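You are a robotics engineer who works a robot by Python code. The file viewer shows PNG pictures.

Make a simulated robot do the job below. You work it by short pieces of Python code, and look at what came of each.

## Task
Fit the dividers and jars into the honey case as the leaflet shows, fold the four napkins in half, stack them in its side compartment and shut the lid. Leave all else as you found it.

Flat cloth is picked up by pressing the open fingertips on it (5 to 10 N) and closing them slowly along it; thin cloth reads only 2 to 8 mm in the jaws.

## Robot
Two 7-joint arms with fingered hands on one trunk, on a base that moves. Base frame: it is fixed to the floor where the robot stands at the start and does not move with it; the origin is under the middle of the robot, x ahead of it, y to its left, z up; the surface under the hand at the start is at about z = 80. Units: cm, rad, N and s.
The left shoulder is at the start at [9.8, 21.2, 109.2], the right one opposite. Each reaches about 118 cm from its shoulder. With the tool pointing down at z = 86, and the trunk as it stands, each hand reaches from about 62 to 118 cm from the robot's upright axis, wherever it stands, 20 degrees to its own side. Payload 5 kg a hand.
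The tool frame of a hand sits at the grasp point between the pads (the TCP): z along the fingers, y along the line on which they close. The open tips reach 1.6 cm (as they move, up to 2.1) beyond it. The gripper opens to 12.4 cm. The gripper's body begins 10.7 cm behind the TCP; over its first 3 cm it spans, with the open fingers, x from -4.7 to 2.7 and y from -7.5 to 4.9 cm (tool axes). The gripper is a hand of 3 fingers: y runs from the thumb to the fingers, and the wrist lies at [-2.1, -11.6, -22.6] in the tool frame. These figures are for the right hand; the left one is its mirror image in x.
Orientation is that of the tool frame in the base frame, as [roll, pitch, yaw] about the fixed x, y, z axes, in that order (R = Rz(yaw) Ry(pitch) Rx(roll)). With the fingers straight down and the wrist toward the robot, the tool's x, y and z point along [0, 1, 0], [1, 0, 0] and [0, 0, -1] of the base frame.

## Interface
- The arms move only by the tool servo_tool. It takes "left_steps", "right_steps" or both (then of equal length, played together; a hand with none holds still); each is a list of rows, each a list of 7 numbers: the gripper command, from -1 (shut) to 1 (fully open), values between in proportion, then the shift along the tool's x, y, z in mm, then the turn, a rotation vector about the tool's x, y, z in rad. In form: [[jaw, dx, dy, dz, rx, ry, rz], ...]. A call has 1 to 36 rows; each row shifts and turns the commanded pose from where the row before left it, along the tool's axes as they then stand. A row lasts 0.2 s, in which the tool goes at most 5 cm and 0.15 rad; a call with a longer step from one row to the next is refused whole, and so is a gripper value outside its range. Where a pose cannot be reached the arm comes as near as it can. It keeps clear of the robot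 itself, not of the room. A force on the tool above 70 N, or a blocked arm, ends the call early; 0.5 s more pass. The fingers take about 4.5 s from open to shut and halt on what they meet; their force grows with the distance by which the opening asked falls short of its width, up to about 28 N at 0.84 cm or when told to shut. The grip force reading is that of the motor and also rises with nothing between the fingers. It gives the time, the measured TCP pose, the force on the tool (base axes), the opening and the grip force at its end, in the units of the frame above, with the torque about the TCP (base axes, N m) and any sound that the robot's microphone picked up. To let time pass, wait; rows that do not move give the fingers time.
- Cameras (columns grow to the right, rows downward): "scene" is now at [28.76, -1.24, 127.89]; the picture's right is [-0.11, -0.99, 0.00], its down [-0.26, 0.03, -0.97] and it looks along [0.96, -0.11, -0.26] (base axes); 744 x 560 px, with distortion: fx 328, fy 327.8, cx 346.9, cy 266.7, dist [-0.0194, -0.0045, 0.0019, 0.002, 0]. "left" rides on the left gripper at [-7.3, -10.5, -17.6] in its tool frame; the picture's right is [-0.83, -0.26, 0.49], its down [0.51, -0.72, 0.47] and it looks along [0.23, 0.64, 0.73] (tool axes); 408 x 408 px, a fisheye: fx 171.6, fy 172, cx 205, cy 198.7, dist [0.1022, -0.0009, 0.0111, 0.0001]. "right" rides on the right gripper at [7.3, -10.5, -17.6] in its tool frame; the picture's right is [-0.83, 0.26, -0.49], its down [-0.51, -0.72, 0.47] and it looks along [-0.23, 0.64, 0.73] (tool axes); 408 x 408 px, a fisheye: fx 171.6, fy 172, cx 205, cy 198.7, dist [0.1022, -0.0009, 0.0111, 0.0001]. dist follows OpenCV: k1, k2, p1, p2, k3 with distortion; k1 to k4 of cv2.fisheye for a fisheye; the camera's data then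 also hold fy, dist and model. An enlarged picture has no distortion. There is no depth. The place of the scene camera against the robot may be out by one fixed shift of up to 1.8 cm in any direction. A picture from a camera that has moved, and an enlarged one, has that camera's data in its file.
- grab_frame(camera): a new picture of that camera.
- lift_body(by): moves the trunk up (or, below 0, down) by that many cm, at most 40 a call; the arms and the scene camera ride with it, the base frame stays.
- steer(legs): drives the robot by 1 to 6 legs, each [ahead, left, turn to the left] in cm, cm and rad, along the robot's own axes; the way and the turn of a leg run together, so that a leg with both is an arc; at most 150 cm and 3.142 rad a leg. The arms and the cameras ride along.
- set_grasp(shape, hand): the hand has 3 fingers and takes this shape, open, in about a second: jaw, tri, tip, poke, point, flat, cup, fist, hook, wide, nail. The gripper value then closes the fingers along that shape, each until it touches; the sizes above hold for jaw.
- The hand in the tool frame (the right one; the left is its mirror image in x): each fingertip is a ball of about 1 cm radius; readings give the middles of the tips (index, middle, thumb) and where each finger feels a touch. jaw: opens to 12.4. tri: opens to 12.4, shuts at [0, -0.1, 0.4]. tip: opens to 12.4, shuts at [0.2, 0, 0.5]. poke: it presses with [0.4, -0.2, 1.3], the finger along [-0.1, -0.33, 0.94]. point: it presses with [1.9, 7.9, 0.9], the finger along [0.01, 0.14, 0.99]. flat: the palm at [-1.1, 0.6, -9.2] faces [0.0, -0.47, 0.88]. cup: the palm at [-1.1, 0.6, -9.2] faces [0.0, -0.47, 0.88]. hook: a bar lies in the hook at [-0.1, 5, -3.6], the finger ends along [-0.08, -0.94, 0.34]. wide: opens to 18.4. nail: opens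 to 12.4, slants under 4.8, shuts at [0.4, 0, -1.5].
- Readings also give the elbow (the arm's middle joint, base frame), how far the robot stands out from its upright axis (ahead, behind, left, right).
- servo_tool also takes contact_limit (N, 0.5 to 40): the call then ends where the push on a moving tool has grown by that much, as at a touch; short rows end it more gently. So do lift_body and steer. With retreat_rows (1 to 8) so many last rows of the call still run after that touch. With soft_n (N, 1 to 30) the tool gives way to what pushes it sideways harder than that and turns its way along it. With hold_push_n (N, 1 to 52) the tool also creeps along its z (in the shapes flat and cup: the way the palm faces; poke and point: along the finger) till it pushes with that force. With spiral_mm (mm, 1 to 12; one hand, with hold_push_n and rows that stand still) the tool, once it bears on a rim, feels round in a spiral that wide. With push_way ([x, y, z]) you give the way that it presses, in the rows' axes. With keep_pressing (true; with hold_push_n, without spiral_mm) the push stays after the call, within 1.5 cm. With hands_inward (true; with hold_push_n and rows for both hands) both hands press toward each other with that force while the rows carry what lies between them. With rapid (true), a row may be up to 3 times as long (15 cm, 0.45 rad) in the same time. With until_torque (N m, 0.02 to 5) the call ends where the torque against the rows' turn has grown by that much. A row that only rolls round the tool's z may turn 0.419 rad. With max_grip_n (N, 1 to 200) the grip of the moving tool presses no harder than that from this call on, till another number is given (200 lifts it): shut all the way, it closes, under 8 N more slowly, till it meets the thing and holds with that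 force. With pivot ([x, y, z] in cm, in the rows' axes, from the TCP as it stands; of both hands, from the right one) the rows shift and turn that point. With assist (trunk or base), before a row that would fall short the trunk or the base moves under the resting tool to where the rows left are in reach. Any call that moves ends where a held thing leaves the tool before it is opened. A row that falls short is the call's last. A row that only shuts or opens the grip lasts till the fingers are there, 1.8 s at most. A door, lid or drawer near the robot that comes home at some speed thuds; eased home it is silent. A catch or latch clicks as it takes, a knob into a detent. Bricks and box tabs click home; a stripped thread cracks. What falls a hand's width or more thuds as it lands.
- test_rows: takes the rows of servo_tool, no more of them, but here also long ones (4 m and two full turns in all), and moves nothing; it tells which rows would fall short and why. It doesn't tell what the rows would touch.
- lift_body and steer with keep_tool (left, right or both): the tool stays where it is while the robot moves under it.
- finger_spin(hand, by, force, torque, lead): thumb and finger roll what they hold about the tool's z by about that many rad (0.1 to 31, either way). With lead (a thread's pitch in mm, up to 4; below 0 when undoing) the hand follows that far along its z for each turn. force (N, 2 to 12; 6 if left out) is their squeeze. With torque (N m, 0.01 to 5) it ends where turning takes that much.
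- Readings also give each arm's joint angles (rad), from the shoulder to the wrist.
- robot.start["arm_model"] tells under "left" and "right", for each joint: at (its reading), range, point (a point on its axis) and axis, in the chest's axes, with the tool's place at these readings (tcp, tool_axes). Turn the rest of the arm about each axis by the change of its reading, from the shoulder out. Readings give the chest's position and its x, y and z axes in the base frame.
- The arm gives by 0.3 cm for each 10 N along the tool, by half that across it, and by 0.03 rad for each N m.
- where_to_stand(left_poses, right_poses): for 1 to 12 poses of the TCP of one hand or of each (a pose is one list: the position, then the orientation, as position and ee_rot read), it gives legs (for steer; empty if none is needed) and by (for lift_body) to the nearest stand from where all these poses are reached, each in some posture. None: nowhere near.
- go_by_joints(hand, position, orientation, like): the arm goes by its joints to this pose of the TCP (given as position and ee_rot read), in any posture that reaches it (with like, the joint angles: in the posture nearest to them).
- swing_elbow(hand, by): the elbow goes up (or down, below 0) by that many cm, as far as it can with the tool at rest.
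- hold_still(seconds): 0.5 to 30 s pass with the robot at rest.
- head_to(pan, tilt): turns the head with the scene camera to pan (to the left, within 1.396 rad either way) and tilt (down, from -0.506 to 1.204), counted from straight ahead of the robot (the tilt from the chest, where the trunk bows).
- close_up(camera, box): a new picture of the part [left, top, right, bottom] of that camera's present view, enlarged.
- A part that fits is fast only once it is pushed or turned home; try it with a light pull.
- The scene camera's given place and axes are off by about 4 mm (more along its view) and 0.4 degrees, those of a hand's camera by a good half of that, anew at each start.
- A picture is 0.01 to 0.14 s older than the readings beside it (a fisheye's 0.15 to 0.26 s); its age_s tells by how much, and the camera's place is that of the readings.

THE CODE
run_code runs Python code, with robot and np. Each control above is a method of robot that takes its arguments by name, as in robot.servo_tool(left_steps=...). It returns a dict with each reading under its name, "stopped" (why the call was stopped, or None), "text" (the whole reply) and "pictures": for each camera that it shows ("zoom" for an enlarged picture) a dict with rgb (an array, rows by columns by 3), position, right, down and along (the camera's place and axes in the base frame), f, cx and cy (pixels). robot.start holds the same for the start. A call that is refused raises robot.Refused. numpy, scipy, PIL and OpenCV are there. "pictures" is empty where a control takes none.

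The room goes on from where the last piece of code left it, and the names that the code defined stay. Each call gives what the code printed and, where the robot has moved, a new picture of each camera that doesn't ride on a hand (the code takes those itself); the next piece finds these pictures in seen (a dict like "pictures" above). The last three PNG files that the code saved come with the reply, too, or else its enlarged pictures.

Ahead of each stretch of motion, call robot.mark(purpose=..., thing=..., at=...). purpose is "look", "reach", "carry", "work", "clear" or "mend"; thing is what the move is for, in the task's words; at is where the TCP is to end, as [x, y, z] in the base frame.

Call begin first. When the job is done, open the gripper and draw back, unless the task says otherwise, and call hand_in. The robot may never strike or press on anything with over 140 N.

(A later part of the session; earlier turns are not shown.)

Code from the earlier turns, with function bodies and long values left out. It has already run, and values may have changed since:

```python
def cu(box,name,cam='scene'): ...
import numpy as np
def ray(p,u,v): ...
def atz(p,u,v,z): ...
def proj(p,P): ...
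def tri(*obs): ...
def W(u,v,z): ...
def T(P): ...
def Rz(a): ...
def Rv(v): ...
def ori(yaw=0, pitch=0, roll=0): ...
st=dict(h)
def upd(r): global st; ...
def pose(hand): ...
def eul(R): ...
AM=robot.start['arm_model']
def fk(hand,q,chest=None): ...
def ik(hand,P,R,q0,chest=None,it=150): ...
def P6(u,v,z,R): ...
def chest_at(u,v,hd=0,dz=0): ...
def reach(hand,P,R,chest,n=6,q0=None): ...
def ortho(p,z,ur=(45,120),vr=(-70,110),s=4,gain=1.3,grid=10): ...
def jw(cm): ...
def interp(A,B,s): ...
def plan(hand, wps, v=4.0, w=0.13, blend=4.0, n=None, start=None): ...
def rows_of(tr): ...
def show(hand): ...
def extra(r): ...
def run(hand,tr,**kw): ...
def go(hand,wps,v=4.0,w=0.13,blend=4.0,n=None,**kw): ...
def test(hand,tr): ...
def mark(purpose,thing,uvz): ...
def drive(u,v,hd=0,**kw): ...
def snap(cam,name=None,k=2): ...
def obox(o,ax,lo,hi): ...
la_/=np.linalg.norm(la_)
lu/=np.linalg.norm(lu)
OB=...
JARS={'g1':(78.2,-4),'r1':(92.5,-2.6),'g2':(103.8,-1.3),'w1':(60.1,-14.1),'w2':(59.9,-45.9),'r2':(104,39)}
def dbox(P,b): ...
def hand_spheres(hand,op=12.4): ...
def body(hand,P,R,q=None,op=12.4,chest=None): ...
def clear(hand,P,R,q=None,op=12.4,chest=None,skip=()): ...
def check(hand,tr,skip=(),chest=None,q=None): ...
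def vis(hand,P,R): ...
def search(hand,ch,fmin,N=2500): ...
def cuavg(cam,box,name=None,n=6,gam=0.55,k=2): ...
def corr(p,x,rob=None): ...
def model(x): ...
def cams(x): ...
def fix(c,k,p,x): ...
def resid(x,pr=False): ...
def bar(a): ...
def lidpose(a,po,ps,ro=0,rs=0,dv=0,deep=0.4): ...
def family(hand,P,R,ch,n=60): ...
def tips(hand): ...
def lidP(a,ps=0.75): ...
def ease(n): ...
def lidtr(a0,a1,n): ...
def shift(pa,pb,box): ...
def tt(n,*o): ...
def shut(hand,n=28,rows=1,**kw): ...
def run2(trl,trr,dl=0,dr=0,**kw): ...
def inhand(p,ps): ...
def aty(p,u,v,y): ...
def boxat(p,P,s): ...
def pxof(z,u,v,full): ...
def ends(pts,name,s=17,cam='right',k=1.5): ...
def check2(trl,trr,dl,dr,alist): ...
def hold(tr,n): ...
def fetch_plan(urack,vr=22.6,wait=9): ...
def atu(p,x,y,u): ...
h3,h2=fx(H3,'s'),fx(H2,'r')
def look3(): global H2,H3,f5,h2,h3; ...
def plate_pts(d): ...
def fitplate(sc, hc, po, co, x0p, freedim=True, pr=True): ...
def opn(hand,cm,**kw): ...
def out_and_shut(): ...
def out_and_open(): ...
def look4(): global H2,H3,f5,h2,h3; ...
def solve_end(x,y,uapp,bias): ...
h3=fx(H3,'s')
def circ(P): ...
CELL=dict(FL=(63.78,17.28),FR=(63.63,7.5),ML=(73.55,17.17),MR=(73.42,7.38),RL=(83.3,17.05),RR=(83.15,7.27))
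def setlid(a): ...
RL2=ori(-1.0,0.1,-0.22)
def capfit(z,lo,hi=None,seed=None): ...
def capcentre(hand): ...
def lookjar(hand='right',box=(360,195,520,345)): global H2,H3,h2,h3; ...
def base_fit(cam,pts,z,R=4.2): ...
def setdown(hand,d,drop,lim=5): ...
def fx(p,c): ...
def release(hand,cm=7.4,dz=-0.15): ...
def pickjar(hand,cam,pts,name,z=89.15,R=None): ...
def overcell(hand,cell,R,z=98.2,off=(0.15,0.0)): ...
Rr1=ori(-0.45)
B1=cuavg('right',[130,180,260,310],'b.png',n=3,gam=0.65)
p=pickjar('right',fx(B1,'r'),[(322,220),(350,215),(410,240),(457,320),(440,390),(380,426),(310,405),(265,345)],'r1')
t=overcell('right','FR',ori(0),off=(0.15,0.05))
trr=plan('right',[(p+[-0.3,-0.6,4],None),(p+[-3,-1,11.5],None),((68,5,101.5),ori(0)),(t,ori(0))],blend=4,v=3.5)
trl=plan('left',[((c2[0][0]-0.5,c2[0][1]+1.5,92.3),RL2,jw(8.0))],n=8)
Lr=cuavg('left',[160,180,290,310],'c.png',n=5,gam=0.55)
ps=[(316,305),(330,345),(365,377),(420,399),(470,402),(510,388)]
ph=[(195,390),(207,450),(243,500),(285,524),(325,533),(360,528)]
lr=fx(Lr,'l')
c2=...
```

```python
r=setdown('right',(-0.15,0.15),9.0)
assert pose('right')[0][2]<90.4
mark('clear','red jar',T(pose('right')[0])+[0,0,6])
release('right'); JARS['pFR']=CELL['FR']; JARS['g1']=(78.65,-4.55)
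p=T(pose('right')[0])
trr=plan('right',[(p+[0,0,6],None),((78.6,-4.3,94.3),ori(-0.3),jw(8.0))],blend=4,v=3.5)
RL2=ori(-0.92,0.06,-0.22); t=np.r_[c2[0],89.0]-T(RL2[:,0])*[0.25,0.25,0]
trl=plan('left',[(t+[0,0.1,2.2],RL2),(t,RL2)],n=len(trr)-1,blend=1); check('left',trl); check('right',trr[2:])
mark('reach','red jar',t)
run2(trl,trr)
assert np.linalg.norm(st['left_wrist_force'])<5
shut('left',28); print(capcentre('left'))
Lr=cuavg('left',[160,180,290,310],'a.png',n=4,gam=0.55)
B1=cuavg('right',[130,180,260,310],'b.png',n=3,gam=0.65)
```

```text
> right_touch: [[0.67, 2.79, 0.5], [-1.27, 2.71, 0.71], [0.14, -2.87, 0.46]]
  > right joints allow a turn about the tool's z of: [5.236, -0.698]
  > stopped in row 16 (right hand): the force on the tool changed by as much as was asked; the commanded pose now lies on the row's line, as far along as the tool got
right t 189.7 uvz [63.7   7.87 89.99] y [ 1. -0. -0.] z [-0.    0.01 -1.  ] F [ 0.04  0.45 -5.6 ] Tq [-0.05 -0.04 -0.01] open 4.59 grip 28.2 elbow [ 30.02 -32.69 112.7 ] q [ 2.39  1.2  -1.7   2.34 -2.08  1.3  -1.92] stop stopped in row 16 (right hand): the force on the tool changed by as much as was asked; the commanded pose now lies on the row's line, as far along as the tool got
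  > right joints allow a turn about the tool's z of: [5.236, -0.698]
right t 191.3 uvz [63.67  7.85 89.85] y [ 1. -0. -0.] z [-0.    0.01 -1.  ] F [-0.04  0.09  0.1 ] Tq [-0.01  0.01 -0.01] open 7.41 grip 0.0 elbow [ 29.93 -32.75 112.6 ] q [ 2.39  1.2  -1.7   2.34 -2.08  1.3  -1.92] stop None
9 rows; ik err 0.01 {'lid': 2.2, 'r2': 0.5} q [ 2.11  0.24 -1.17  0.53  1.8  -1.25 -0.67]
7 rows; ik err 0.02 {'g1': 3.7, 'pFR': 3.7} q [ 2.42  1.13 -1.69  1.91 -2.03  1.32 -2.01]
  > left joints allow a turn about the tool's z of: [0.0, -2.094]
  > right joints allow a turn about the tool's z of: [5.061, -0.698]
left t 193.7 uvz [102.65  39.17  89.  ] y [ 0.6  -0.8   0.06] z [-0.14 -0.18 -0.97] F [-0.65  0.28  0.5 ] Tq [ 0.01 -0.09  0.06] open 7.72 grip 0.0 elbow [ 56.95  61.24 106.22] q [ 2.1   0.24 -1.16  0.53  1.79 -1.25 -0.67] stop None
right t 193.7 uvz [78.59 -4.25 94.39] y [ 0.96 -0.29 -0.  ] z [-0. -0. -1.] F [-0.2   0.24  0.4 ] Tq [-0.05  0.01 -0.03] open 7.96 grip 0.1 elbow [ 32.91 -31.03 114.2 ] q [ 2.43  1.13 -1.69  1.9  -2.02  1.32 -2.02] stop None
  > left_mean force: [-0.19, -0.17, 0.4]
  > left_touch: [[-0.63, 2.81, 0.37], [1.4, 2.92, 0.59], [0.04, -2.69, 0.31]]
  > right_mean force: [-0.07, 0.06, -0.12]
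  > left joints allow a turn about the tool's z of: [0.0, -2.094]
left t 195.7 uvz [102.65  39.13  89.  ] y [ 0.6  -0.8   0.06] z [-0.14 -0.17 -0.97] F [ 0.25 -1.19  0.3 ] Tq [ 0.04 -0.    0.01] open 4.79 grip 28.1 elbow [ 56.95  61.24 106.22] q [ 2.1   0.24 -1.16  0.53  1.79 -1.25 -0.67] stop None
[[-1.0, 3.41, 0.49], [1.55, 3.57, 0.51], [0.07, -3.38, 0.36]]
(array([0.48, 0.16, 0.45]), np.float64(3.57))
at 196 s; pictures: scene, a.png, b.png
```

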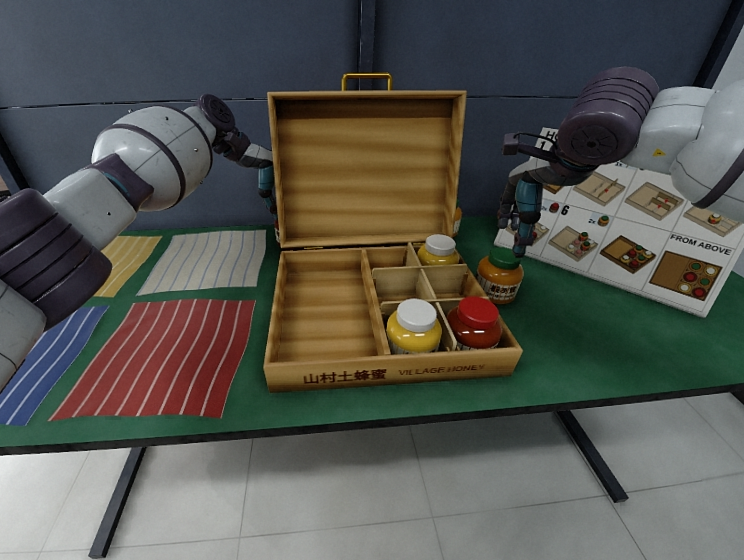

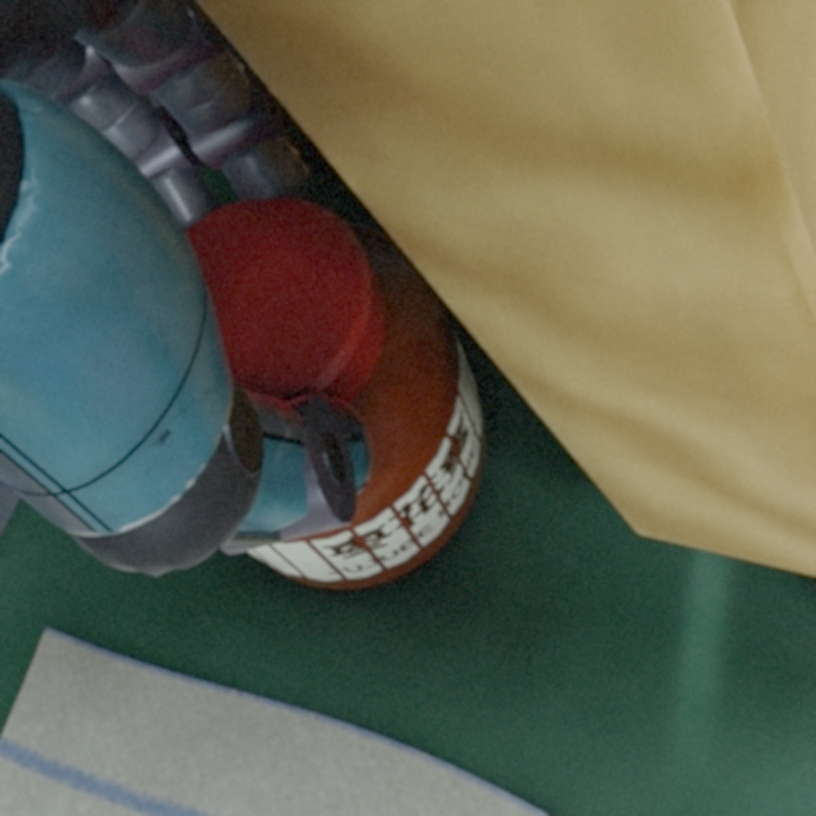

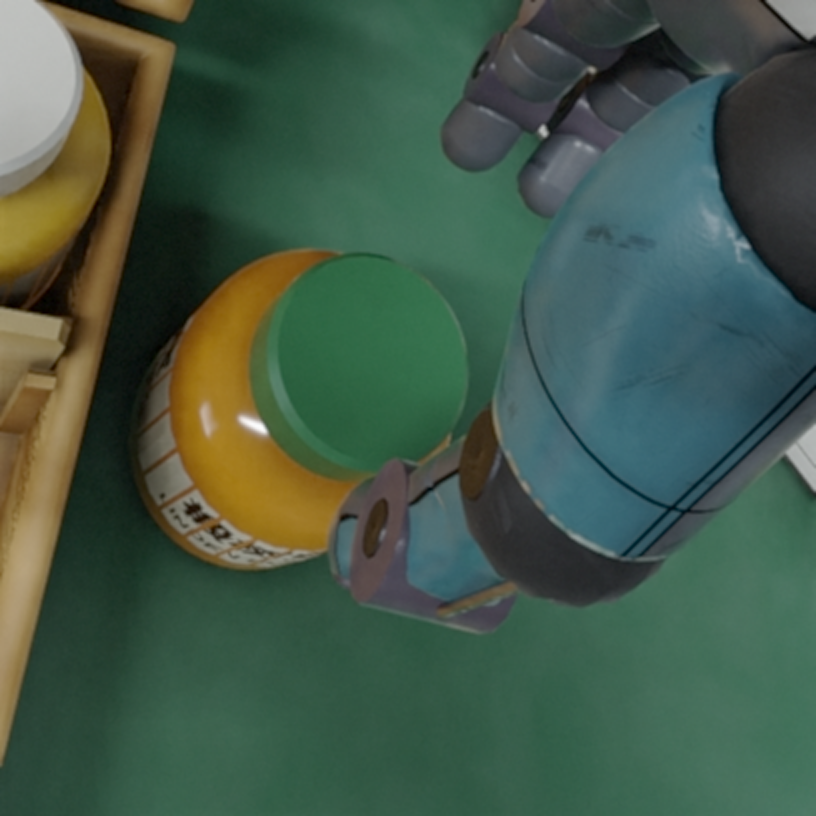

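```python
del JARS['r2']; p=T(pose('left')[0]); Rc=Rz(0.35)@RL2
t=overcell('left','ML',Rc,z=98.2,off=(0.1,0.2)); mark('carry','red jar',t-[0,0,8.4])
trl=plan('left',[(p+[0,0.8,2.2],None),(p+[-1.5,12,5],None),((84,48,100),Rc),((74.5,26,100),Rc),(t,Rc)],blend=5,v=3.6)
check('left',trl); 
JP=np.array([T(x[0]) for x in trl]); print('jar to lid/case',[round(float(min((dbox(JP-[0,0,h],OB[k])-4.2).min() for h in(2,5))),1) for k in('lid','case')])
run('left',trl); print(capcentre('left'))
lookjar('left',box=(330,205,500,355))
```

```text
19 rows; ik err 0.03 {'lid': 2.3} q [ 2.18  0.47 -1.34  1.83  1.23 -1.16  0.91]
jar to lid/case [2.7, 3.0]
  > left_touch: [[-0.6, 2.87, 0.43], [1.42, 2.78, 0.53], [-0.03, -2.73, 0.31]]
  > left joints allow a turn about the tool's z of: [3.491, -2.793]
left t 200.1 uvz [73.33 17.21 98.26] y [ 0.84 -0.54  0.07] z [-0.07 -0.22 -0.97] F [-0.39  0.71 -6.5 ] Tq [-0.07 -0.01 -0.01] open 4.66 grip 28.3 elbow [ 54.05  71.7  109.09] q [ 2.18  0.47 -1.33  1.84  1.23 -1.15  0.91] stop None
(array([0.48, 0.11, 0.45]), np.float64(3.62))
at 200 s; pictures: scene, a.png, b.png
```

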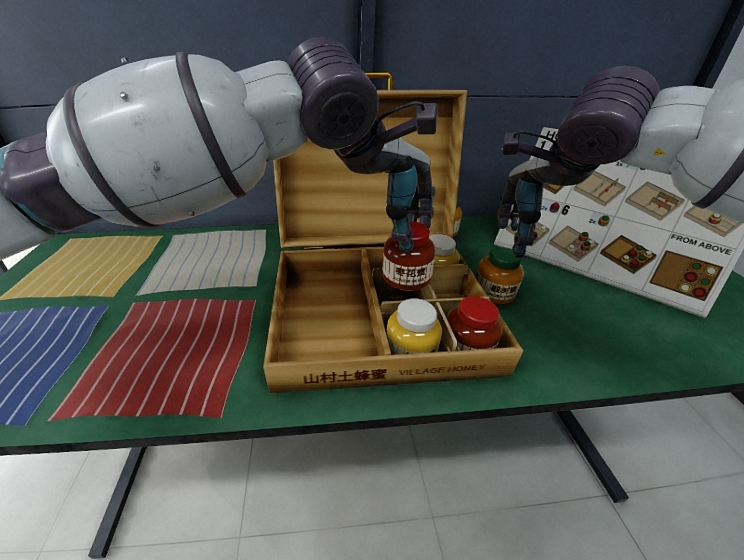

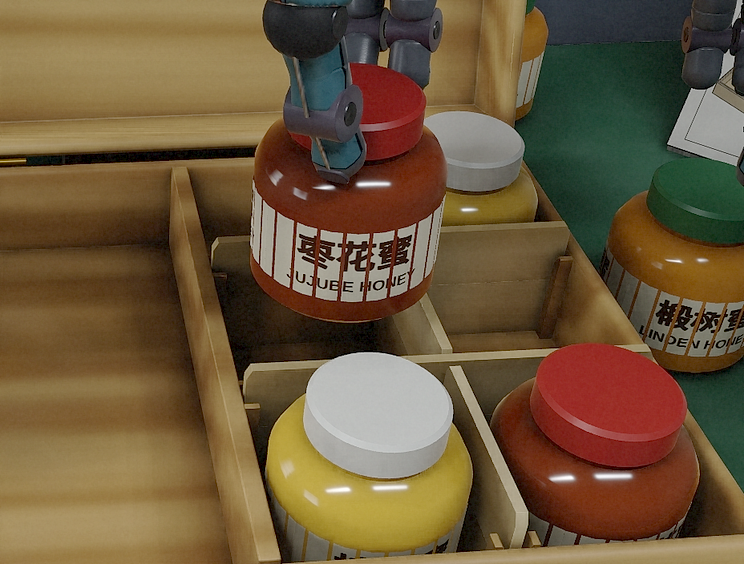

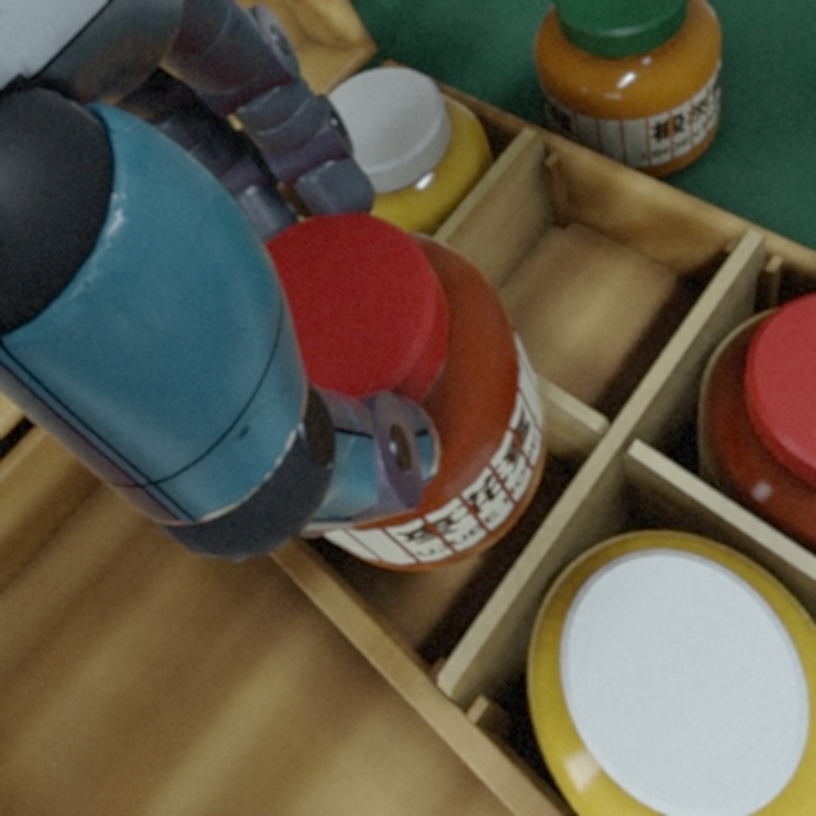

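```python
ps=[(250,262),(268,295),(305,316),(350,322),(395,313),(425,293)]; ph=[(548,440),(530,500),(485,550),(430,570),(385,570),(350,555)]
for z in(89.0,89.3,89.6): print(z,base_fit(h3,ps,z),base_fit(h2,ph,z))
print('hand: long',T(atz(h2,605,425,87.8)),T(atz(h2,636,448,87.8)),'short',T(atz(h2,445,680,87.8)),T(atz(h2,754,234,87.8)),'short rear',T(atz(h2,532,130,87.8)),'partition',T(atz(h2,300,543,86.15)),T(atz(h2,565,815,86.15)))
print('scene: long',T(atz(h3,445,347,87.8)),'short',T(atz(h3,250,367,87.8)),'short rear',T(atz(h3,218,238,87.8)),'partition',T(atz(h3,281,559,86.15)))
```

```text
89.0 (array([74.05, 16.37]), np.float64(0.1)) (array([73.55, 17.27]), np.float64(0.08))
89.3 (array([73.71, 16.48]), np.float64(0.1)) (array([73.47, 17.29]), np.float64(0.07))
89.6 (array([73.36, 16.59]), np.float64(0.11)) (array([73.39, 17.3 ]), np.float64(0.05))
hand: long [69.11 13.14 87.8 ] [67.95 13.22 87.8 ] short [68.85 22.21 87.8 ] [68.54  4.23 87.8 ] short rear [78.22  3.99 87.8 ] partition [75.81 22.4  86.15] [64.74 22.6  86.15]
scene: long [69.19 12.42 87.8 ] short [68.61 21.54 87.8 ] short rear [78.51 21.39 87.8 ] partition [59.2  21.91 86.15]
at 200 s; pictures: none, as the robot has not moved
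```

```python
r=setdown('left',(0.05,0.65),9.2)
assert pose('left')[0][2]<90.4
mark('clear','red jar',T(pose('left')[0])+[0,0,6])
release('left',7.2); JARS['pML']=CELL['ML']
b1=fx(B1,'r'); cg=circ([T(atz(b1,x,y,89.35)) for x,y in[(267,340),(295,280),(355,254),(420,278),(467,360),(450,432),(380,474),(310,445),(275,395)]]); print(cg)
p=T(pose('left')[0])
trl=plan('left',[(p+[-0.3,1.2,6],None),((68,40,101),ori(-0.2),jw(6)),((66,52,104),ori(0),jw(5))],blend=5,v=4)
R=pose('right')[1]; t=np.r_[cg[0],89.15]+T(R[:,0])*0.3
trr=plan('right',[(t,R)],n=5)
check('left',trl[2:]); mark('reach','green jar',t)
run2(trl,trr,dr=len(trl)-6)
shut('right',28); print(capcentre('right')); del JARS['g1']
p=T(pose('right')[0]); t=overcell('right','MR',ori(0),off=(0.1,0.1)); mark('carry','green jar',t-[0,0,8.4])
trr=plan('right',[(p+[0,-0.3,4],None),(p+[-1,1,10.5],None),(t+[0.5,-2,1.5],ori(0)),(t,ori(0))],blend=3,v=3.2)
check('right',trr[2:]); run('right',trr); print(capcentre('right'))
lookjar(box=(370,205,540,355))
```

```text
> left_touch: [[-0.57, 2.77, 0.42], [1.41, 2.92, 0.42], [0.24, -2.83, 0.26]]
  > left joints allow a turn about the tool's z of: [3.491, -2.793]
  > stopped in row 16 (left hand): the force on the tool changed by as much as was asked; the commanded pose now lies on the row's line, as far along as the tool got
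left t 204.6 uvz [73.44 17.82 89.86] y [ 0.84 -0.54  0.06] z [-0.07 -0.22 -0.97] F [ 0.18 -0.47 -6.1 ] Tq [0.08 0.01 0.01] open 4.62 grip 28.0 elbow [ 53.31  72.7  104.5 ] q [ 2.08  0.5  -1.39  1.86  1.11 -1.07  0.92] stop stopped in row 16 (left hand): the force on the tool changed by as much as was asked; the commanded pose now lies on the row's line, as far along as the tool got
  > left joints allow a turn about the tool's z of: [3.491, -1.92]
left t 206.4 uvz [73.36 17.85 89.67] y [ 0.84 -0.54  0.07] z [-0.07 -0.23 -0.97] F [-0.02 -0.22  0.3 ] Tq [0.06 0.01 0.01] open 7.24 grip 0.1 elbow [ 53.28  72.81 104.3 ] q [ 2.07  0.5  -1.4   1.87  1.11 -1.07  0.93] stop None
(array([78.57, -4.45]), np.float64(2.85), np.float64(0.04))
10 rows; ik err 0.03 {'pFL': 5.2, 'pML': 3.7} q [ 2.35  1.05 -1.31  2.21  1.27 -1.57  1.13]
  > left joints allow a turn about the tool's z of: [3.84, -1.92]
  > right joints allow a turn about the tool's z of: [5.411, -0.698]
left t 209.3 uvz [ 65.89  51.94 104.25] y [ 1. -0.  0.] z [ 0.    0.01 -1.  ] F [ 0.13 -0.6  -0.1 ] Tq [ 0.08 -0.    0.03] open 5.07 grip 0.1 elbow [ 36.64  92.5  113.9 ] q [ 2.33  1.04 -1.29  2.21  1.26 -1.59  1.13] stop None
right t 209.3 uvz [78.63 -4.18 89.13] y [ 0.96 -0.29  0.  ] z [-0. -0. -1.] F [-0.19 -0.07  0.2 ] Tq [ 0.   -0.01  0.  ] open 7.96 grip 0.0 elbow [ 32.98 -31.21 112.61] q [ 2.35  1.13 -1.72  1.92 -2.1   1.26 -1.97] stop None
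  > left_mean force: [-0.25, -0.39, -0.21]
  > right_mean force: [0.52, -0.83, 0.1]
  > right_touch: [[0.75, 2.78, 0.46], [-1.23, 2.81, 1.03], [-0.01, -2.81, 0.38]]
  > right joints allow a turn about the tool's z of: [5.411, -0.698]
right t 211.4 uvz [78.74 -4.19 89.15] y [ 0.96 -0.29  0.  ] z [ 0.   -0.01 -1.  ] F [ 1.79 -1.01  0.4 ] Tq [-0.09 -0.16  0.09] open 4.62 grip 28.6 elbow [ 32.98 -31.21 112.61] q [ 2.35  1.13 -1.72  1.92 -2.1   1.26 -1.97] stop None
[[0.9, 3.4, 0.54], [-1.65, 3.29, 0.54], [-0.01, -3.55, 0.3]]
(array([-0.23,  0.01,  0.45]), np.float64(3.57))
7 rows; ik err 0.02 {} q [ 2.46  1.07 -1.63  2.06 -1.93  1.32 -2.1 ]
  > right_touch: [[0.7, 2.77, 0.52], [-1.29, 2.58, 0.7], [0.11, -2.97, 0.38]]
  > right joints allow a turn about the tool's z of: [5.411, -0.698]
right t 213.8 uvz [73.54  7.74 98.21] y [ 1.   -0.   -0.01] z [-0.01  0.01 -1.  ] F [ 0.11 -0.28 -7.1 ] Tq [ 0.02 -0.    0.02] open 4.45 grip 28.1 elbow [ 35.3  -29.44 115.98] q [ 2.47  1.06 -1.64  2.05 -1.91  1.32 -2.1 ] stop None
(array([-0.03, -0.07,  0.45]), np.float64(3.59))
at 214 s; pictures: scene, a.png, b.png
```

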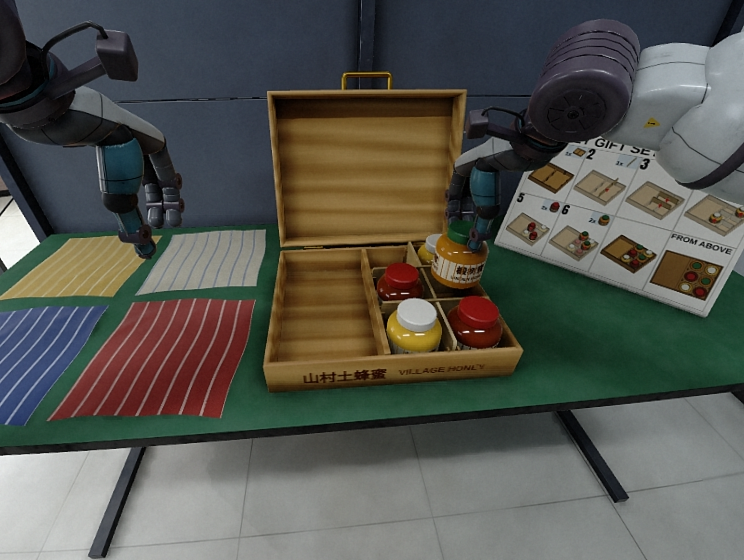

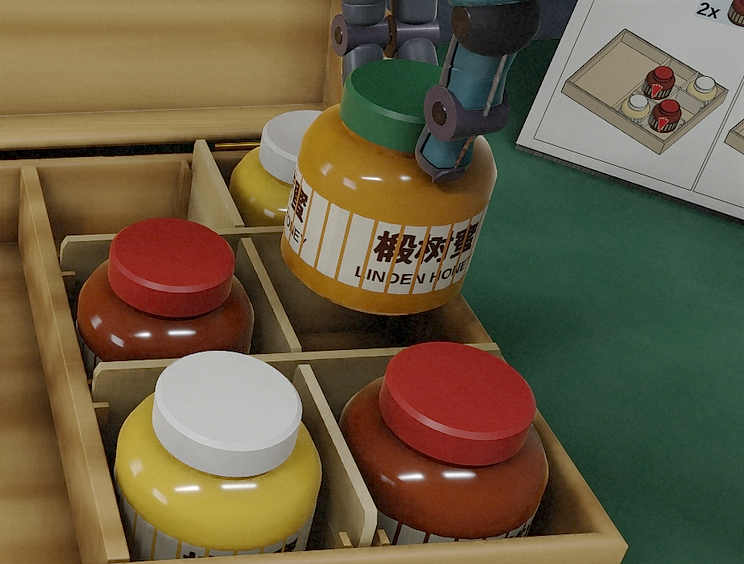

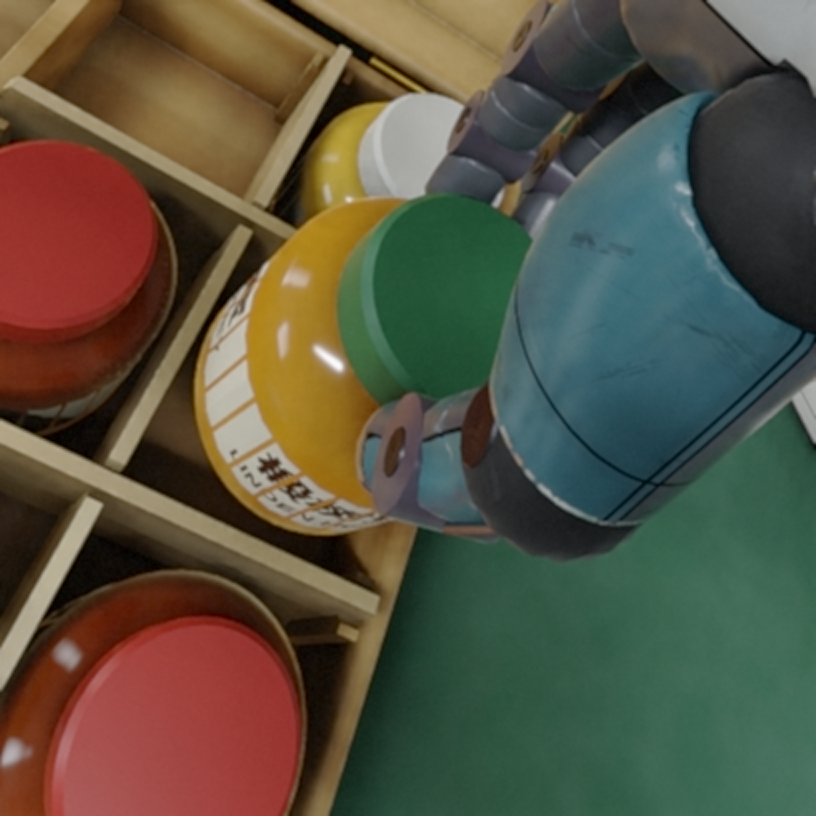

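```python
ps=[(281,245),(295,278),(330,302),(380,315),(425,310),(455,296)]; ph=[(193,390),(206,452),(243,503),(285,528),(325,536),(360,531)]
for z in(89.0,89.3): print(z,base_fit(h3,ps,z),base_fit(h2,ph,z))
print('hand: long',T(atz(h2,245,229,87.8)),T(atz(h2,116,462,87.8)),'short',T(atz(h2,105,480,87.8)),T(atz(h2,375,600,87.8)),'short rear',T(atz(h2,280,226,87.8)))
OB['leaf']=obox([96.0,-13.9,79.8],[la_,lu,np.cross(la_,lu)],[0,0,-1],[42,30.6,1])
qr=np.array([2.35,0.6,-1.7,1.1,-2.0,1.1,-2.4]); res=[]
for yaw in(0,0.2,0.4,0.6,0.8):
  for pitch in(0,0.07):
    for roll in(0.1,0.2,0.3):
        R=ori(yaw,pitch,roll); P=W(103.9,-1.5,89.0); q,e1,e2=ik('right',P,R,qr); c=clear('right',P,R,q,8,skip=('g2',)); c2=clear('right',P+W(0,-0.5,4),R,q,8,skip=('g2',))
        if e1<0.1 and e2<0.01: res.append((round(min(c['lid'],c2['lid']),1),round(c['leaf'],1),yaw,pitch,roll,q.round(2).tolist()))
res.sort(reverse=True)
for x in res[:14]: print(x)
```

```text
89.0 (array([73.71,  7.44]), np.float64(0.09)) (array([73.52,  7.48]), np.float64(0.06))
89.3 (array([73.36,  7.62]), np.float64(0.1)) (array([73.46,  7.55]), np.float64(0.05))
hand: long [77.89 12.19 87.8 ] [69.39 12.26 87.8 ] short [68.85 12.29 87.8 ] [68.83  3.29 87.8 ] short rear [78.66 11.14 87.8 ]
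(0.9, 10.8, 0, 0.07, 0.3, [2.16, 0.74, -1.5, 1.03, -1.56, 0.83, -2.79])
(0.3, 12.1, 0, 0.07, 0.2, [2.2, 0.73, -1.55, 1.06, -1.66, 0.85, -2.73])
(0.2, 13.2, 0, 0.07, 0.1, [2.23, 0.72, -1.59, 1.08, -1.76, 0.88, -2.67])
(0.1, 10.8, 0, 0, 0.3, [2.17, 0.7, -1.49, 0.96, -1.52, 0.91, -2.82])
(-0.7, 12.1, 0, 0, 0.2, [2.2, 0.69, -1.54, 0.98, -1.61, 0.93, -2.78])
(-0.8, 13.3, 0, 0, 0.1, [2.23, 0.68, -1.58, 1.01, -1.7, 0.95, -2.74])
at 214 s; pictures: none, as the robot has not moved
```

```python
r=setdown('right',(0.1,-0.15),9.0)
print(pose('right'))
```

```text
  > right_touch: [[0.7, 2.8, 0.49], [-1.34, 2.64, 0.92], [0.0, -2.97, 0.47]]
  > right joints allow a turn about the tool's z of: [5.411, -0.698]
  > stopped in row 16 (right hand): the force on the tool changed by as much as was asked; the commanded pose now lies on the row's line, as far along as the tool got
right t 218.1 uvz [73.61  7.58 90.06] y [ 1. -0. -0.] z [-0.  0. -1.] F [ 0.5   0.09 -5.9 ] Tq [-0.04 -0.08  0.02] open 4.39 grip 28.0 elbow [ 35.21 -29.81 112.91] q [ 2.35  1.08 -1.68  2.08 -2.05  1.23 -2.04] stop stopped in row 16 (right hand): the force on the tool changed by as much as was asked; the commanded pose now lies on the row's line, as far along as the tool got
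(array([ 71.29, -19.84,  90.06]), array([[ 0.37,  0.93, -0.  ],
       [ 0.93, -0.37,  0.  ],
       [ 0.  , -0.  , -1.  ]]))
at 218 s; pictures: scene
```

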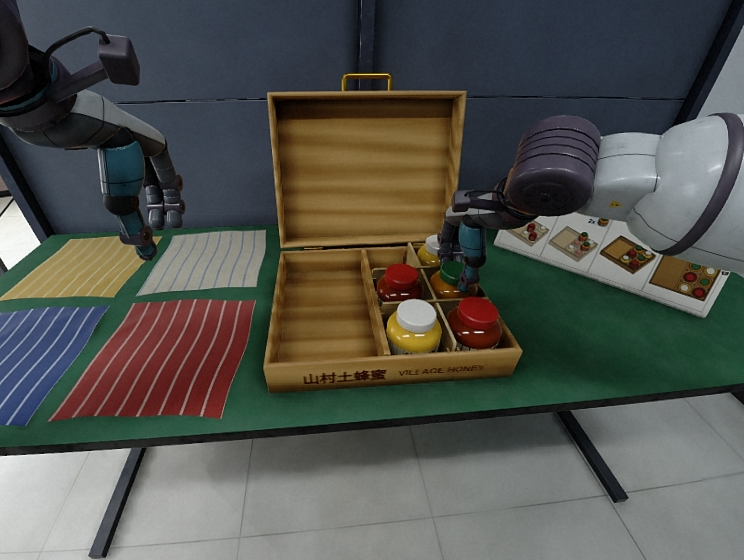

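```python
r=release('right'); JARS['pMR']=CELL['MR']
print(JARS); print(OB); print(CELL)
print(st.keys())
print(st['text'] if 'text' in st else '')
```

```text
> right joints allow a turn about the tool's z of: [5.411, -0.698]
right t 219.7 uvz [73.54  7.57 89.94] y [ 1.   -0.   -0.01] z [-0.01  0.01 -1.  ] F [ 0.39  0.37 -0.1 ] Tq [-0.05  0.05 -0.02] open 7.51 grip 0.1 elbow [ 35.24 -29.81 112.8 ] q [ 2.35  1.08 -1.68  2.08 -2.05  1.23 -2.04] stop None
{'g2': (103.9, -1.5), 'pRR': (83.15, 7.27), 'pFL': (63.78, 17.28), 'pFR': (63.63, 7.5), 'pML': (73.55, 17.17), 'pMR': (73.42, 7.38)}
{'lid': (array([89.23,  0.  , 86.22]), array([[ 0.26,  0.  ,  0.96],
       [ 0.  ,  1.  ,  0.  ],
       [ 0.96,  0.  , -0.26]]), array([0.3, 2. , 0. ]), array([30.8 , 40.5 ,  5.05])), 'handle': (array([89.23,  0.  , 86.22]), array([[ 0.26,  0.  ,  0.96],
       [ 0.  ,  1.  ,  0.  ],
       [ 0.96,  0.  , -0.26]]), array([30.8, 16.3,  1.5]), array([34.4, 26.2,  2.5])), 'case': (array([0., 0., 0.]), array([[1., 0., 0.],
       [0., 1., 0.],
       [0., 0., 1.]]), array([58.1,  2.5, 79. ]), array([88.6 , 40.9 , 86.05])), 'wall': (array([0., 0., 0.]), array([[1., 0., 0.],
       [0., 1., 0.],
       [0., 0., 1.]]), array([116.3, -90. ,   0. ]), array([130., 115., 250.])), 'table': (array([0., 0., 0.]), array([[1., 0., 0.],
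       [0., 1., 0.],
       [0., 0., 1.]]), array([ 52.4, -66. ,  77. ]), array([112.3 , 105.  ,  79.85])), 'leaf': (array([ 96. , -13.9,  79.8]), array([[-0.7 , -0.71,  0.  ],
       [ 0.37, -0.36,  0.86],
       [-0.61,  0.6 ,  0.52]]), array([ 0.,  0., -1.]), array([42. , 30.6,  1. ])), 'post': (array([0., 0., 0.]), array([[1., 0., 0.],
       [0., 1., 0.],
       [0., 0., 1.]]), array([112.4,  17.6,   0. ]), array([130. ,  20.8, 250. ]))}
{'FL': (63.78, 17.28), 'FR': (63.63, 7.5), 'ML': (73.55, 17.17), 'MR': (73.42, 7.38), 'RL': (83.3, 17.05), 'RR': (83.15, 7.27)}
dict_keys(['stopped', 'text', 't', 'left_position', 'left_ee_rot', 'left_wrist_force', 'left_wrist_torque', 'left_opening', 'left_finger_force', 'left_shape', 'left_fingertips', 'left_joint angles', 'left_elbow', 'right_position', 'right_ee_rot', 'right_wrist_force', 'right_wrist_torque', 'right_opening', 'right_finger_force', 'right_shape', 'right_fingertips', 'right_joint angles', 'right_elbow', 'trunk travel left (down, up)', 'robot x, y, heading', 'stands out', 'chest position', 'chest axes', 'head pan, tilt', 'pictures', "left joints allow a turn about the tool's z of", 'left_mean force', 'left_touch', 'right_mean force', "right joints allow a turn about the tool's z of", 'right_touch', 'stopped in row 7 (right hand)', 'stopped in row 11 (right hand)', 'stopped in row 9 (right hand)', 'stopped in row 16 (right hand)', 'stopped in row 16 (left hand)'])
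t: 219.7
left_position: [80.29, 24.27, 104.2]
left_ee_rot: [3.142, -0.005, 1.196]
left_wrist_force: [-0.4, -0.1, -0.2]
left_wrist_torque: [0.0, -0.07, 0.03]
left_opening: 5.07
left_finger_force: 0.1
left_shape: jaw
left_fingertips: [[-0.86, 3.49, 0.54], [1.58, 3.48, 0.45], [-0.01, -3.62, 0.36]]
left_joint angles: [2.344, 1.042, -1.307, 2.21, 1.271, -1.583, 1.131]
left_elbow: [67.79, 72.8, 114.2]
right_position: [71.22, -19.82, 89.94]
right_ee_rot: [-3.135, -0.005, 1.196]
right_wrist_force: [0.5, 0.2, -0.1]
right_wrist_torque: [-0.03, 0.07, -0.02]
right_opening: 7.51
right_finger_force: 0.1
right_shape: jaw
right_fingertips: [[0.94, 4.72, 0.47], [-1.51, 4.71, 0.56], [-0.03, -4.77, 0.38]]
right_joint angles: [2.351, 1.08, -1.681, 2.084, -2.054, 1.229, -2.037]
right_elbow: [21.91, -40.62, 112.8]
right joints allow a turn about the tool's z of: [5.411, -0.698]
trunk travel left (down, up): [-28.2, 28.2]
robot x, y, heading: [11.55, 29.7, -0.375]
stands out: [82.0, 30.0, 69.0, 70.0]
chest position: [19.25, 26.69, 110.44]
chest axes: [[0.7545, -0.2965, -0.5855], [0.3657, 0.9307, 0.0], [0.5449, -0.2141, 0.8107]]
head pan, tilt: [-0.099, 0.62]
at 220 s; pictures: scene
```

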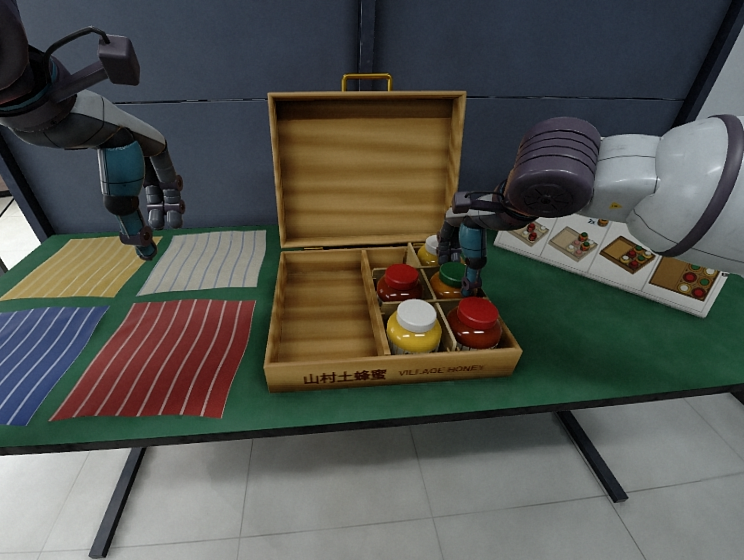

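```python
import os
q0=np.array(st['right_joint angles'])
def margin(hand,q):
    rg=np.array(AM[hand]['range']); return np.minimum(q-rg[:,0],rg[:,1]-q)
res=[]
for bu,bv,hd in [(0,32,0),(8,32,0),(14,32,0),(0,32,-0.2),(10,32,-0.2),(8,20,0),(14,20,0),(8,8,0),(14,8,0)]:
    ch=chest_at(bu,bv,hd); best=[]
    for yaw in (0,0.2,0.4,0.6,0.8):
        for pit in (0,0.12):
            for rol in (0,0.15,0.3):
                R=ori(yaw,pit,rol); P=W(103.9,-1.5,89.15)
                q=q0
                for s in (0.33,0.66,1):
                    A=interp((*pose('right'),0),(P,R,0),s); q,e1,e2=ik('right',A[0],A[1],q,ch)
                if e1+30*e2>0.3: continue
                c=clear('right',P,R,q,8,ch,skip=('g2','table'))
                k=min(c,key=c.get); best.append((round(c[k],1),k,yaw,pit,rol,q.round(2)))
    best.sort(key=lambda x:-x[0]); print((bu,bv,hd))
    for b in best[:3]: print('   ',b)
    for b in [b for b in best if b[3]==0 and b[4]==0][:2]: print('  upright',b)
```

```text
(0, 32, 0)
    (1.7, 'lid', 0.2, 0.12, 0, array([ 2.24,  0.73, -1.63,  1.09, -1.68,  0.81, -2.92]))
    (1.6, 'lid', 0, 0.12, 0.3, array([ 2.18,  0.77, -1.56,  1.08, -1.55,  0.75, -2.77]))
    (1.0, 'lid', 0, 0.12, 0.15, array([ 2.22,  0.75, -1.61,  1.12, -1.73,  0.8 , -2.66]))
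  upright (0.3, 'lid', 0.2, 0, 0, array([ 2.28,  0.66, -1.68,  0.97, -1.57,  0.92, -3.  ]))
  upright (-0.9, 'lid', 0, 0, 0, array([ 2.26,  0.66, -1.65,  1.03, -1.77,  0.97, -2.7 ]))
(8, 32, 0)
    (3.3, 'lid', 0.2, 0.12, 0.3, array([ 2.2 ,  0.93, -1.58,  1.3 , -1.4 ,  0.76, -2.97]))
    (2.0, 'lid', 0.2, 0, 0.3, array([ 2.21,  0.87, -1.58,  1.21, -1.37,  0.9 , -2.97]))
    (1.9, 'lid', 0.2, 0.12, 0.15, array([ 2.24,  0.92, -1.63,  1.36, -1.61,  0.77, -2.83]))
  upright (0.3, 'lid', 0.2, 0, 0, array([ 2.29,  0.85, -1.66,  1.33, -1.71,  0.94, -2.8 ]))
  upright (-0.9, 'lid', 0, 0, 0, array([ 2.3 ,  0.84, -1.68,  1.37, -1.86,  1.01, -2.51]))
(14, 32, 0)
    (3.3, 'lid', 0.2, 0.12, 0.3, array([ 2.23,  1.05, -1.63,  1.51, -1.47,  0.73, -2.84]))
    (2.7, 'lid', 0.4, 0.12, 0, array([ 2.29,  1.02, -1.67,  1.56, -1.65,  0.78, -2.96]))
    (2.0, 'lid', 0.2, 0, 0.3, array([ 2.24,  1.  , -1.62,  1.43, -1.42,  0.87, -2.85]))
  upright (1.1, 'lid', 0.4, 0, 0, array([ 2.3 ,  0.97, -1.67,  1.48, -1.6 ,  0.92, -3.  ]))
  upright (0.3, 'lid', 0.2, 0, 0, array([ 2.31,  0.97, -1.68,  1.54, -1.77,  0.96, -2.69]))
(0, 32, -0.2)
    (1.6, 'lid', 0, 0.12, 0.3, array([ 2.16,  0.44, -1.49,  0.86, -1.52,  0.78, -2.88]))
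    (1.0, 'lid', 0, 0.12, 0.15, array([ 2.2 ,  0.43, -1.56,  0.91, -1.69,  0.81, -2.77]))
    (0.7, 'lid', 0, 0.12, 0, array([ 2.23,  0.41, -1.62,  0.95, -1.84,  0.85, -2.68]))
  upright (-0.9, 'lid', 0, 0, 0, array([ 2.24,  0.32, -1.6 ,  0.78, -1.72,  0.96, -2.82]))
(10, 32, -0.2)
    (3.3, 'lid', 0.2, 0.12, 0.3, array([ 2.17,  0.67, -1.54,  1.22, -1.42,  0.78, -2.98]))
    (2.0, 'lid', 0.2, 0, 0.3, array([ 2.19,  0.61, -1.54,  1.12, -1.38,  0.92, -2.99]))
    (1.9, 'lid', 0.2, 0.12, 0.15, array([ 2.22,  0.66, -1.6 ,  1.29, -1.61,  0.79, -2.85]))
  upright (0.3, 'lid', 0.2, 0, 0, array([ 2.27,  0.59, -1.64,  1.24, -1.7 ,  0.94, -2.83]))
  upright (-0.9, 'lid', 0, 0, 0, array([ 2.28,  0.58, -1.66,  1.29, -1.85,  1.  , -2.53]))
(8, 20, 0)
    (3.5, 'lid', 0.4, 0.12, 0.15, array([ 2.23,  0.8 , -1.61,  1.37, -1.55,  0.78, -2.93]))
    (3.3, 'lid', 0.2, 0.12, 0.3, array([ 2.21,  0.83, -1.6 ,  1.4 , -1.61,  0.74, -2.66]))
    (2.7, 'lid', 0.4, 0.12, 0, array([ 2.27,  0.79, -1.66,  1.43, -1.75,  0.8 , -2.8 ]))
  upright (1.1, 'lid', 0.4, 0, 0, array([ 2.27,  0.73, -1.64,  1.34, -1.67,  0.93, -2.88]))
  upright (0.3, 'lid', 0.2, 0, 0, array([ 2.29,  0.73, -1.66,  1.39, -1.83,  0.98, -2.58]))
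(14, 20, 0)
    (5.1, 'wall', 0.4, 0.12, 0.3, array([ 2.21,  0.92, -1.6 ,  1.51, -1.42,  0.74, -2.92]))
    (3.9, 'lid', 0.4, 0, 0.3, array([ 2.22,  0.86, -1.58,  1.44, -1.4 ,  0.89, -2.92]))
    (3.5, 'lid', 0.4, 0.12, 0.15, array([ 2.25,  0.91, -1.64,  1.58, -1.64,  0.77, -2.79]))
  upright (1.1, 'lid', 0.4, 0, 0, array([ 2.3 ,  0.84, -1.67,  1.56, -1.74,  0.94, -2.75]))
  upright (0.3, 'lid', 0.2, 0, 0, array([ 2.31,  0.83, -1.68,  1.6 , -1.89,  1.01, -2.46]))
(8, 8, 0)
    (5.1, 'wall', 0.4, 0.12, 0.3, array([ 2.18,  0.67, -1.56,  1.34, -1.53,  0.75, -2.8 ]))
    (3.9, 'lid', 0.4, 0, 0.3, array([ 2.19,  0.61, -1.54,  1.26, -1.48,  0.9 , -2.83]))
    (3.5, 'lid', 0.4, 0.12, 0.15, array([ 2.23,  0.65, -1.61,  1.4 , -1.71,  0.79, -2.68]))
  upright (2.6, 'lid', 0.6, 0, 0, array([ 2.26,  0.58, -1.62,  1.29, -1.61,  0.93, -2.99]))
  upright (1.1, 'lid', 0.4, 0, 0, array([ 2.27,  0.58, -1.64,  1.35, -1.77,  0.96, -2.68]))
(14, 8, 0)
    (5.2, 'lid', 0.6, 0.12, 0.15, array([ 2.24,  0.74, -1.62,  1.53, -1.56,  0.77, -2.9 ]))
    (5.1, 'wall', 0.4, 0.12, 0.3, array([ 2.21,  0.77, -1.61,  1.56, -1.63,  0.73, -2.64]))
    (5.0, 'leaf', 0.6, 0.12, 0.3, array([ 1.96,  0.71, -1.21,  1.46, -1.57,  0.96, -3.  ]))
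  upright (2.6, 'lid', 0.6, 0, 0, array([ 2.28,  0.68, -1.65,  1.52, -1.68,  0.93, -2.84]))
  upright (1.1, 'lid', 0.4, 0, 0, array([ 2.29,  0.67, -1.66,  1.56, -1.84,  0.98, -2.54]))
at 220 s; pictures: none, as the robot has not moved
```

```python
S=snap('scene'); s_=fx(S,'s')
print('feet',T(atz(s_,95,556,0)),T(atz(s_,138,450,0)),T(atz(s_,622,500,0)))
def pair(c,psi,half=9.5,dl=0.17,pit=0):
    # centre c (uvz), pair heading psi (0: tool y=+u, left hand at +v)
    lv=np.array([-np.sin(psi),np.cos(psi),0]); c=np.array(c,float)
    return (W(*(c+half*lv)),ori(psi-dl,pit)),(W(*(c-half*lv)),ori(psi+dl,pit))
def armgap(L,Rr,ql,qr,ch=None,op=3):
    C1,r1=body('left',*L,ql,op,ch); C2,r2=body('right',*Rr,qr,op,ch)
    return float((np.linalg.norm(C1[:,None]-C2[None],axis=2)-r1[:,None]-r2[None]).min())
qL0=np.array(st['left_joint angles']); qR0=np.array(st['right_joint angles'])
def follow(keys,ch,ql,qr,n=5):
    e=0; g=99; mm=9; cl=99; out=[]
    for (c0,p0),(c1,p1) in zip(keys[:-1],keys[1:]):
        for s in np.linspace(0,1,n+1)[1:]:
            L,Rr=pair(np.array(c0)*(1-s)+np.array(c1)*s,p0*(1-s)+p1*s)
            ql,a,b=ik('left',*L,ql,ch); el=a+30*b; qr,a,b=ik('right',*Rr,qr,ch); er=a+30*b
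            e=max(e,el,er); g=min(g,armgap(L,Rr,ql,qr,ch))
        out.append((round(el,1),round(er,1)))
    return e,g,out,ql,qr
for bu,bv,hd in [(0,58,0),(8,58,0),(14,58,0),(0,70,0),(8,70,0),(14,70,0),(0,70,-0.25),(8,70,-0.25),(14,70,-0.25),(8,80,-0.3),(14,80,-0.3),(14,80,-0.5)]:
    ch=chest_at(bu,bv,hd)
    c0=(bu+72*np.cos(hd),bv+72*np.sin(hd),95)
    L,Rr=pair(c0,hd); ql=ik('left',*L,qL0,ch)[0]; qr=ik('right',*Rr,qR0,ch)[0]
    o=[]
    for c in((68,58.5,81),(68,86.5,81),(96.5,58,81),(96.5,86,81)):
        o.append(follow([(c0,hd),(c,0)],ch,ql,qr,n=3)[2][-1])
    e,g,out,a,b=follow([(c0,hd),((73.5,50,98),-np.pi/2),((73.5,28,83),-np.pi/2)],ch,ql,qr)
    print((bu,bv,hd),o,'| comp',out,'gap %.1f'%g,a.round(2),b.round(2))
```

```text
feet [ 61.47 103.23   0.  ] [ 92.78 102.64   0.  ] [ 61.35 -64.17   0.  ]
(0, 58, 0) [(np.float64(0.0), np.float64(0.0)), (np.float64(0.0), np.float64(0.0)), (np.float64(0.0), np.float64(0.0)), (np.float64(0.0), np.float64(0.0))] | comp [(np.float64(0.0), np.float64(0.0)), (np.float64(0.0), np.float64(0.0))] gap 3.5 [ 2.06 -0.09 -1.37  0.83  1.82 -1.22 -0.91] [ 2.53  0.91 -2.05  2.15 -1.85  1.84 -0.55]
(8, 58, 0) [(np.float64(0.0), np.float64(0.0)), (np.float64(0.0), np.float64(0.0)), (np.float64(0.0), np.float64(0.0)), (np.float64(0.0), np.float64(0.0))] | comp [(np.float64(0.0), np.float64(0.0)), (np.float64(0.0), np.float64(0.0))] gap 3.6 [ 2.05  0.04 -1.41  1.2   1.76 -1.13 -0.67] [ 2.54  0.99 -2.05  2.35 -1.84  1.89 -0.43]
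(14, 58, 0) [(np.float64(1.3), np.float64(1.1)), (np.float64(0.0), np.float64(0.0)), (np.float64(0.0), np.float64(0.0)), (np.float64(0.0), np.float64(0.0))] | comp [(np.float64(0.0), np.float64(0.0)), (np.float64(0.0), np.float64(0.0))] gap 3.6 [ 2.05  0.1  -1.44  1.4   1.71 -1.08 -0.52] [ 2.51  1.04 -2.03  2.49 -1.83  1.95 -0.33]
(0, 70, 0) [(np.float64(0.0), np.float64(0.0)), (np.float64(0.0), np.float64(0.0)), (np.float64(0.0), np.float64(0.0)), (np.float64(0.0), np.float64(0.0))] | comp [(np.float64(0.0), np.float64(0.0)), (np.float64(1.7), np.float64(0.0))] gap 3.6 [ 2.15 -0.4  -1.57  0.4   2.09 -1.15 -1.06] [ 2.57  1.15 -2.09  2.13 -2.    1.79 -0.8 ]
(8, 70, 0) [(np.float64(0.0), np.float64(0.0)), (np.float64(0.0), np.float64(0.0)), (np.float64(0.0), np.float64(0.0)), (np.float64(0.0), np.float64(0.0))] | comp [(np.float64(0.0), np.float64(0.0)), (np.float64(0.0), np.float64(0.0))] gap 3.6 [ 2.06 -0.24 -1.4   0.86  1.76 -1.13 -0.74] [ 2.62  1.27 -2.14  2.32 -2.02  1.86 -0.74]
(14, 70, 0) [(np.float64(0.0), np.float64(1.9)), (np.float64(0.9), np.float64(0.0)), (np.float64(0.0), np.float64(0.0)), (np.float64(0.0), np.float64(0.0))] | comp [(np.float64(0.0), np.float64(0.0)), (np.float64(0.0), np.float64(0.0))] gap 3.6 [ 2.06 -0.16 -1.44  1.11  1.7  -1.08 -0.55] [ 2.63  1.37 -2.15  2.46 -2.04  1.92 -0.71]
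(0, 70, -0.25) [(np.float64(0.0), np.float64(0.0)), (np.float64(0.0), np.float64(0.0)), (np.float64(0.0), np.float64(0.0)), (np.float64(0.0), np.float64(0.0))] | comp [(np.float64(0.0), np.float64(0.0)), (np.float64(0.0), np.float64(0.0))] gap 3.6 [ 2.07  0.03 -1.36  0.81  1.79 -1.16 -0.82] [ 2.43  0.79 -1.94  1.99 -1.97  1.76 -0.82]
(8, 70, -0.25) [(np.float64(0.0), np.float64(0.0)), (np.float64(0.0), np.float64(0.0)), (np.float64(0.0), np.float64(0.0)), (np.float64(0.0), np.float64(0.0))] | comp [(np.float64(0.0), np.float64(0.0)), (np.float64(0.0), np.float64(0.0))] gap 3.6 [ 2.05  0.15 -1.41  1.16  1.71 -1.08 -0.56] [ 2.48  0.9  -1.99  2.2  -1.97  1.8  -0.73]
(14, 70, -0.25) [(np.float64(3.0), np.float64(0.0)), (np.float64(4.9), np.float64(0.0)), (np.float64(0.0), np.float64(0.0)), (np.float64(0.0), np.float64(0.0))] | comp [(np.float64(0.0), np.float64(0.0)), (np.float64(0.0), np.float64(0.0))] gap 3.6 [ 2.05  0.19 -1.44  1.36  1.65 -1.04 -0.4 ] [ 2.49  0.99 -2.    2.34 -1.98  1.84 -0.67]
(8, 80, -0.3) [(np.float64(0.0), np.float64(0.0)), (np.float64(1.8), np.float64(0.0)), (np.float64(0.0), np.float64(0.0)), (np.float64(0.0), np.float64(0.0))] | comp [(np.float64(0.0), np.float64(0.0)), (np.float64(0.0), np.float64(0.0))] gap 3.6 [ 2.07 -0.02 -1.39  0.89  1.71 -1.09 -0.62] [ 2.45  1.01 -1.95  2.1  -2.07  1.73 -0.96]
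(14, 80, -0.3) [(np.float64(0.0), np.float64(0.0)), (np.float64(8.5), np.float64(0.0)), (np.float64(0.0), np.float64(0.0)), (np.float64(0.0), np.float64(0.0))] | comp [(np.float64(0.0), np.float64(0.0)), (np.float64(0.0), np.float64(0.0))] gap 3.6 [ 2.06  0.04 -1.42  1.12  1.64 -1.04 -0.44] [ 2.5   1.11 -2.01  2.25 -2.08  1.75 -0.92]
(14, 80, -0.5) [(np.float64(2.8), np.float64(0.0)), (np.float64(11.1), np.float64(0.0)), (np.float64(0.0), np.float64(0.0)), (np.float64(0.0), np.float64(0.0))] | comp [(np.float64(0.0), np.float64(0.0)), (np.float64(0.0), np.float64(0.0))] gap 3.6 [ 2.06  0.33 -1.42  1.32  1.6  -1.02 -0.32] [ 2.4   0.83 -1.89  2.14 -2.07  1.74 -0.95]
at 220 s; pictures: none, as the robot has not moved
```

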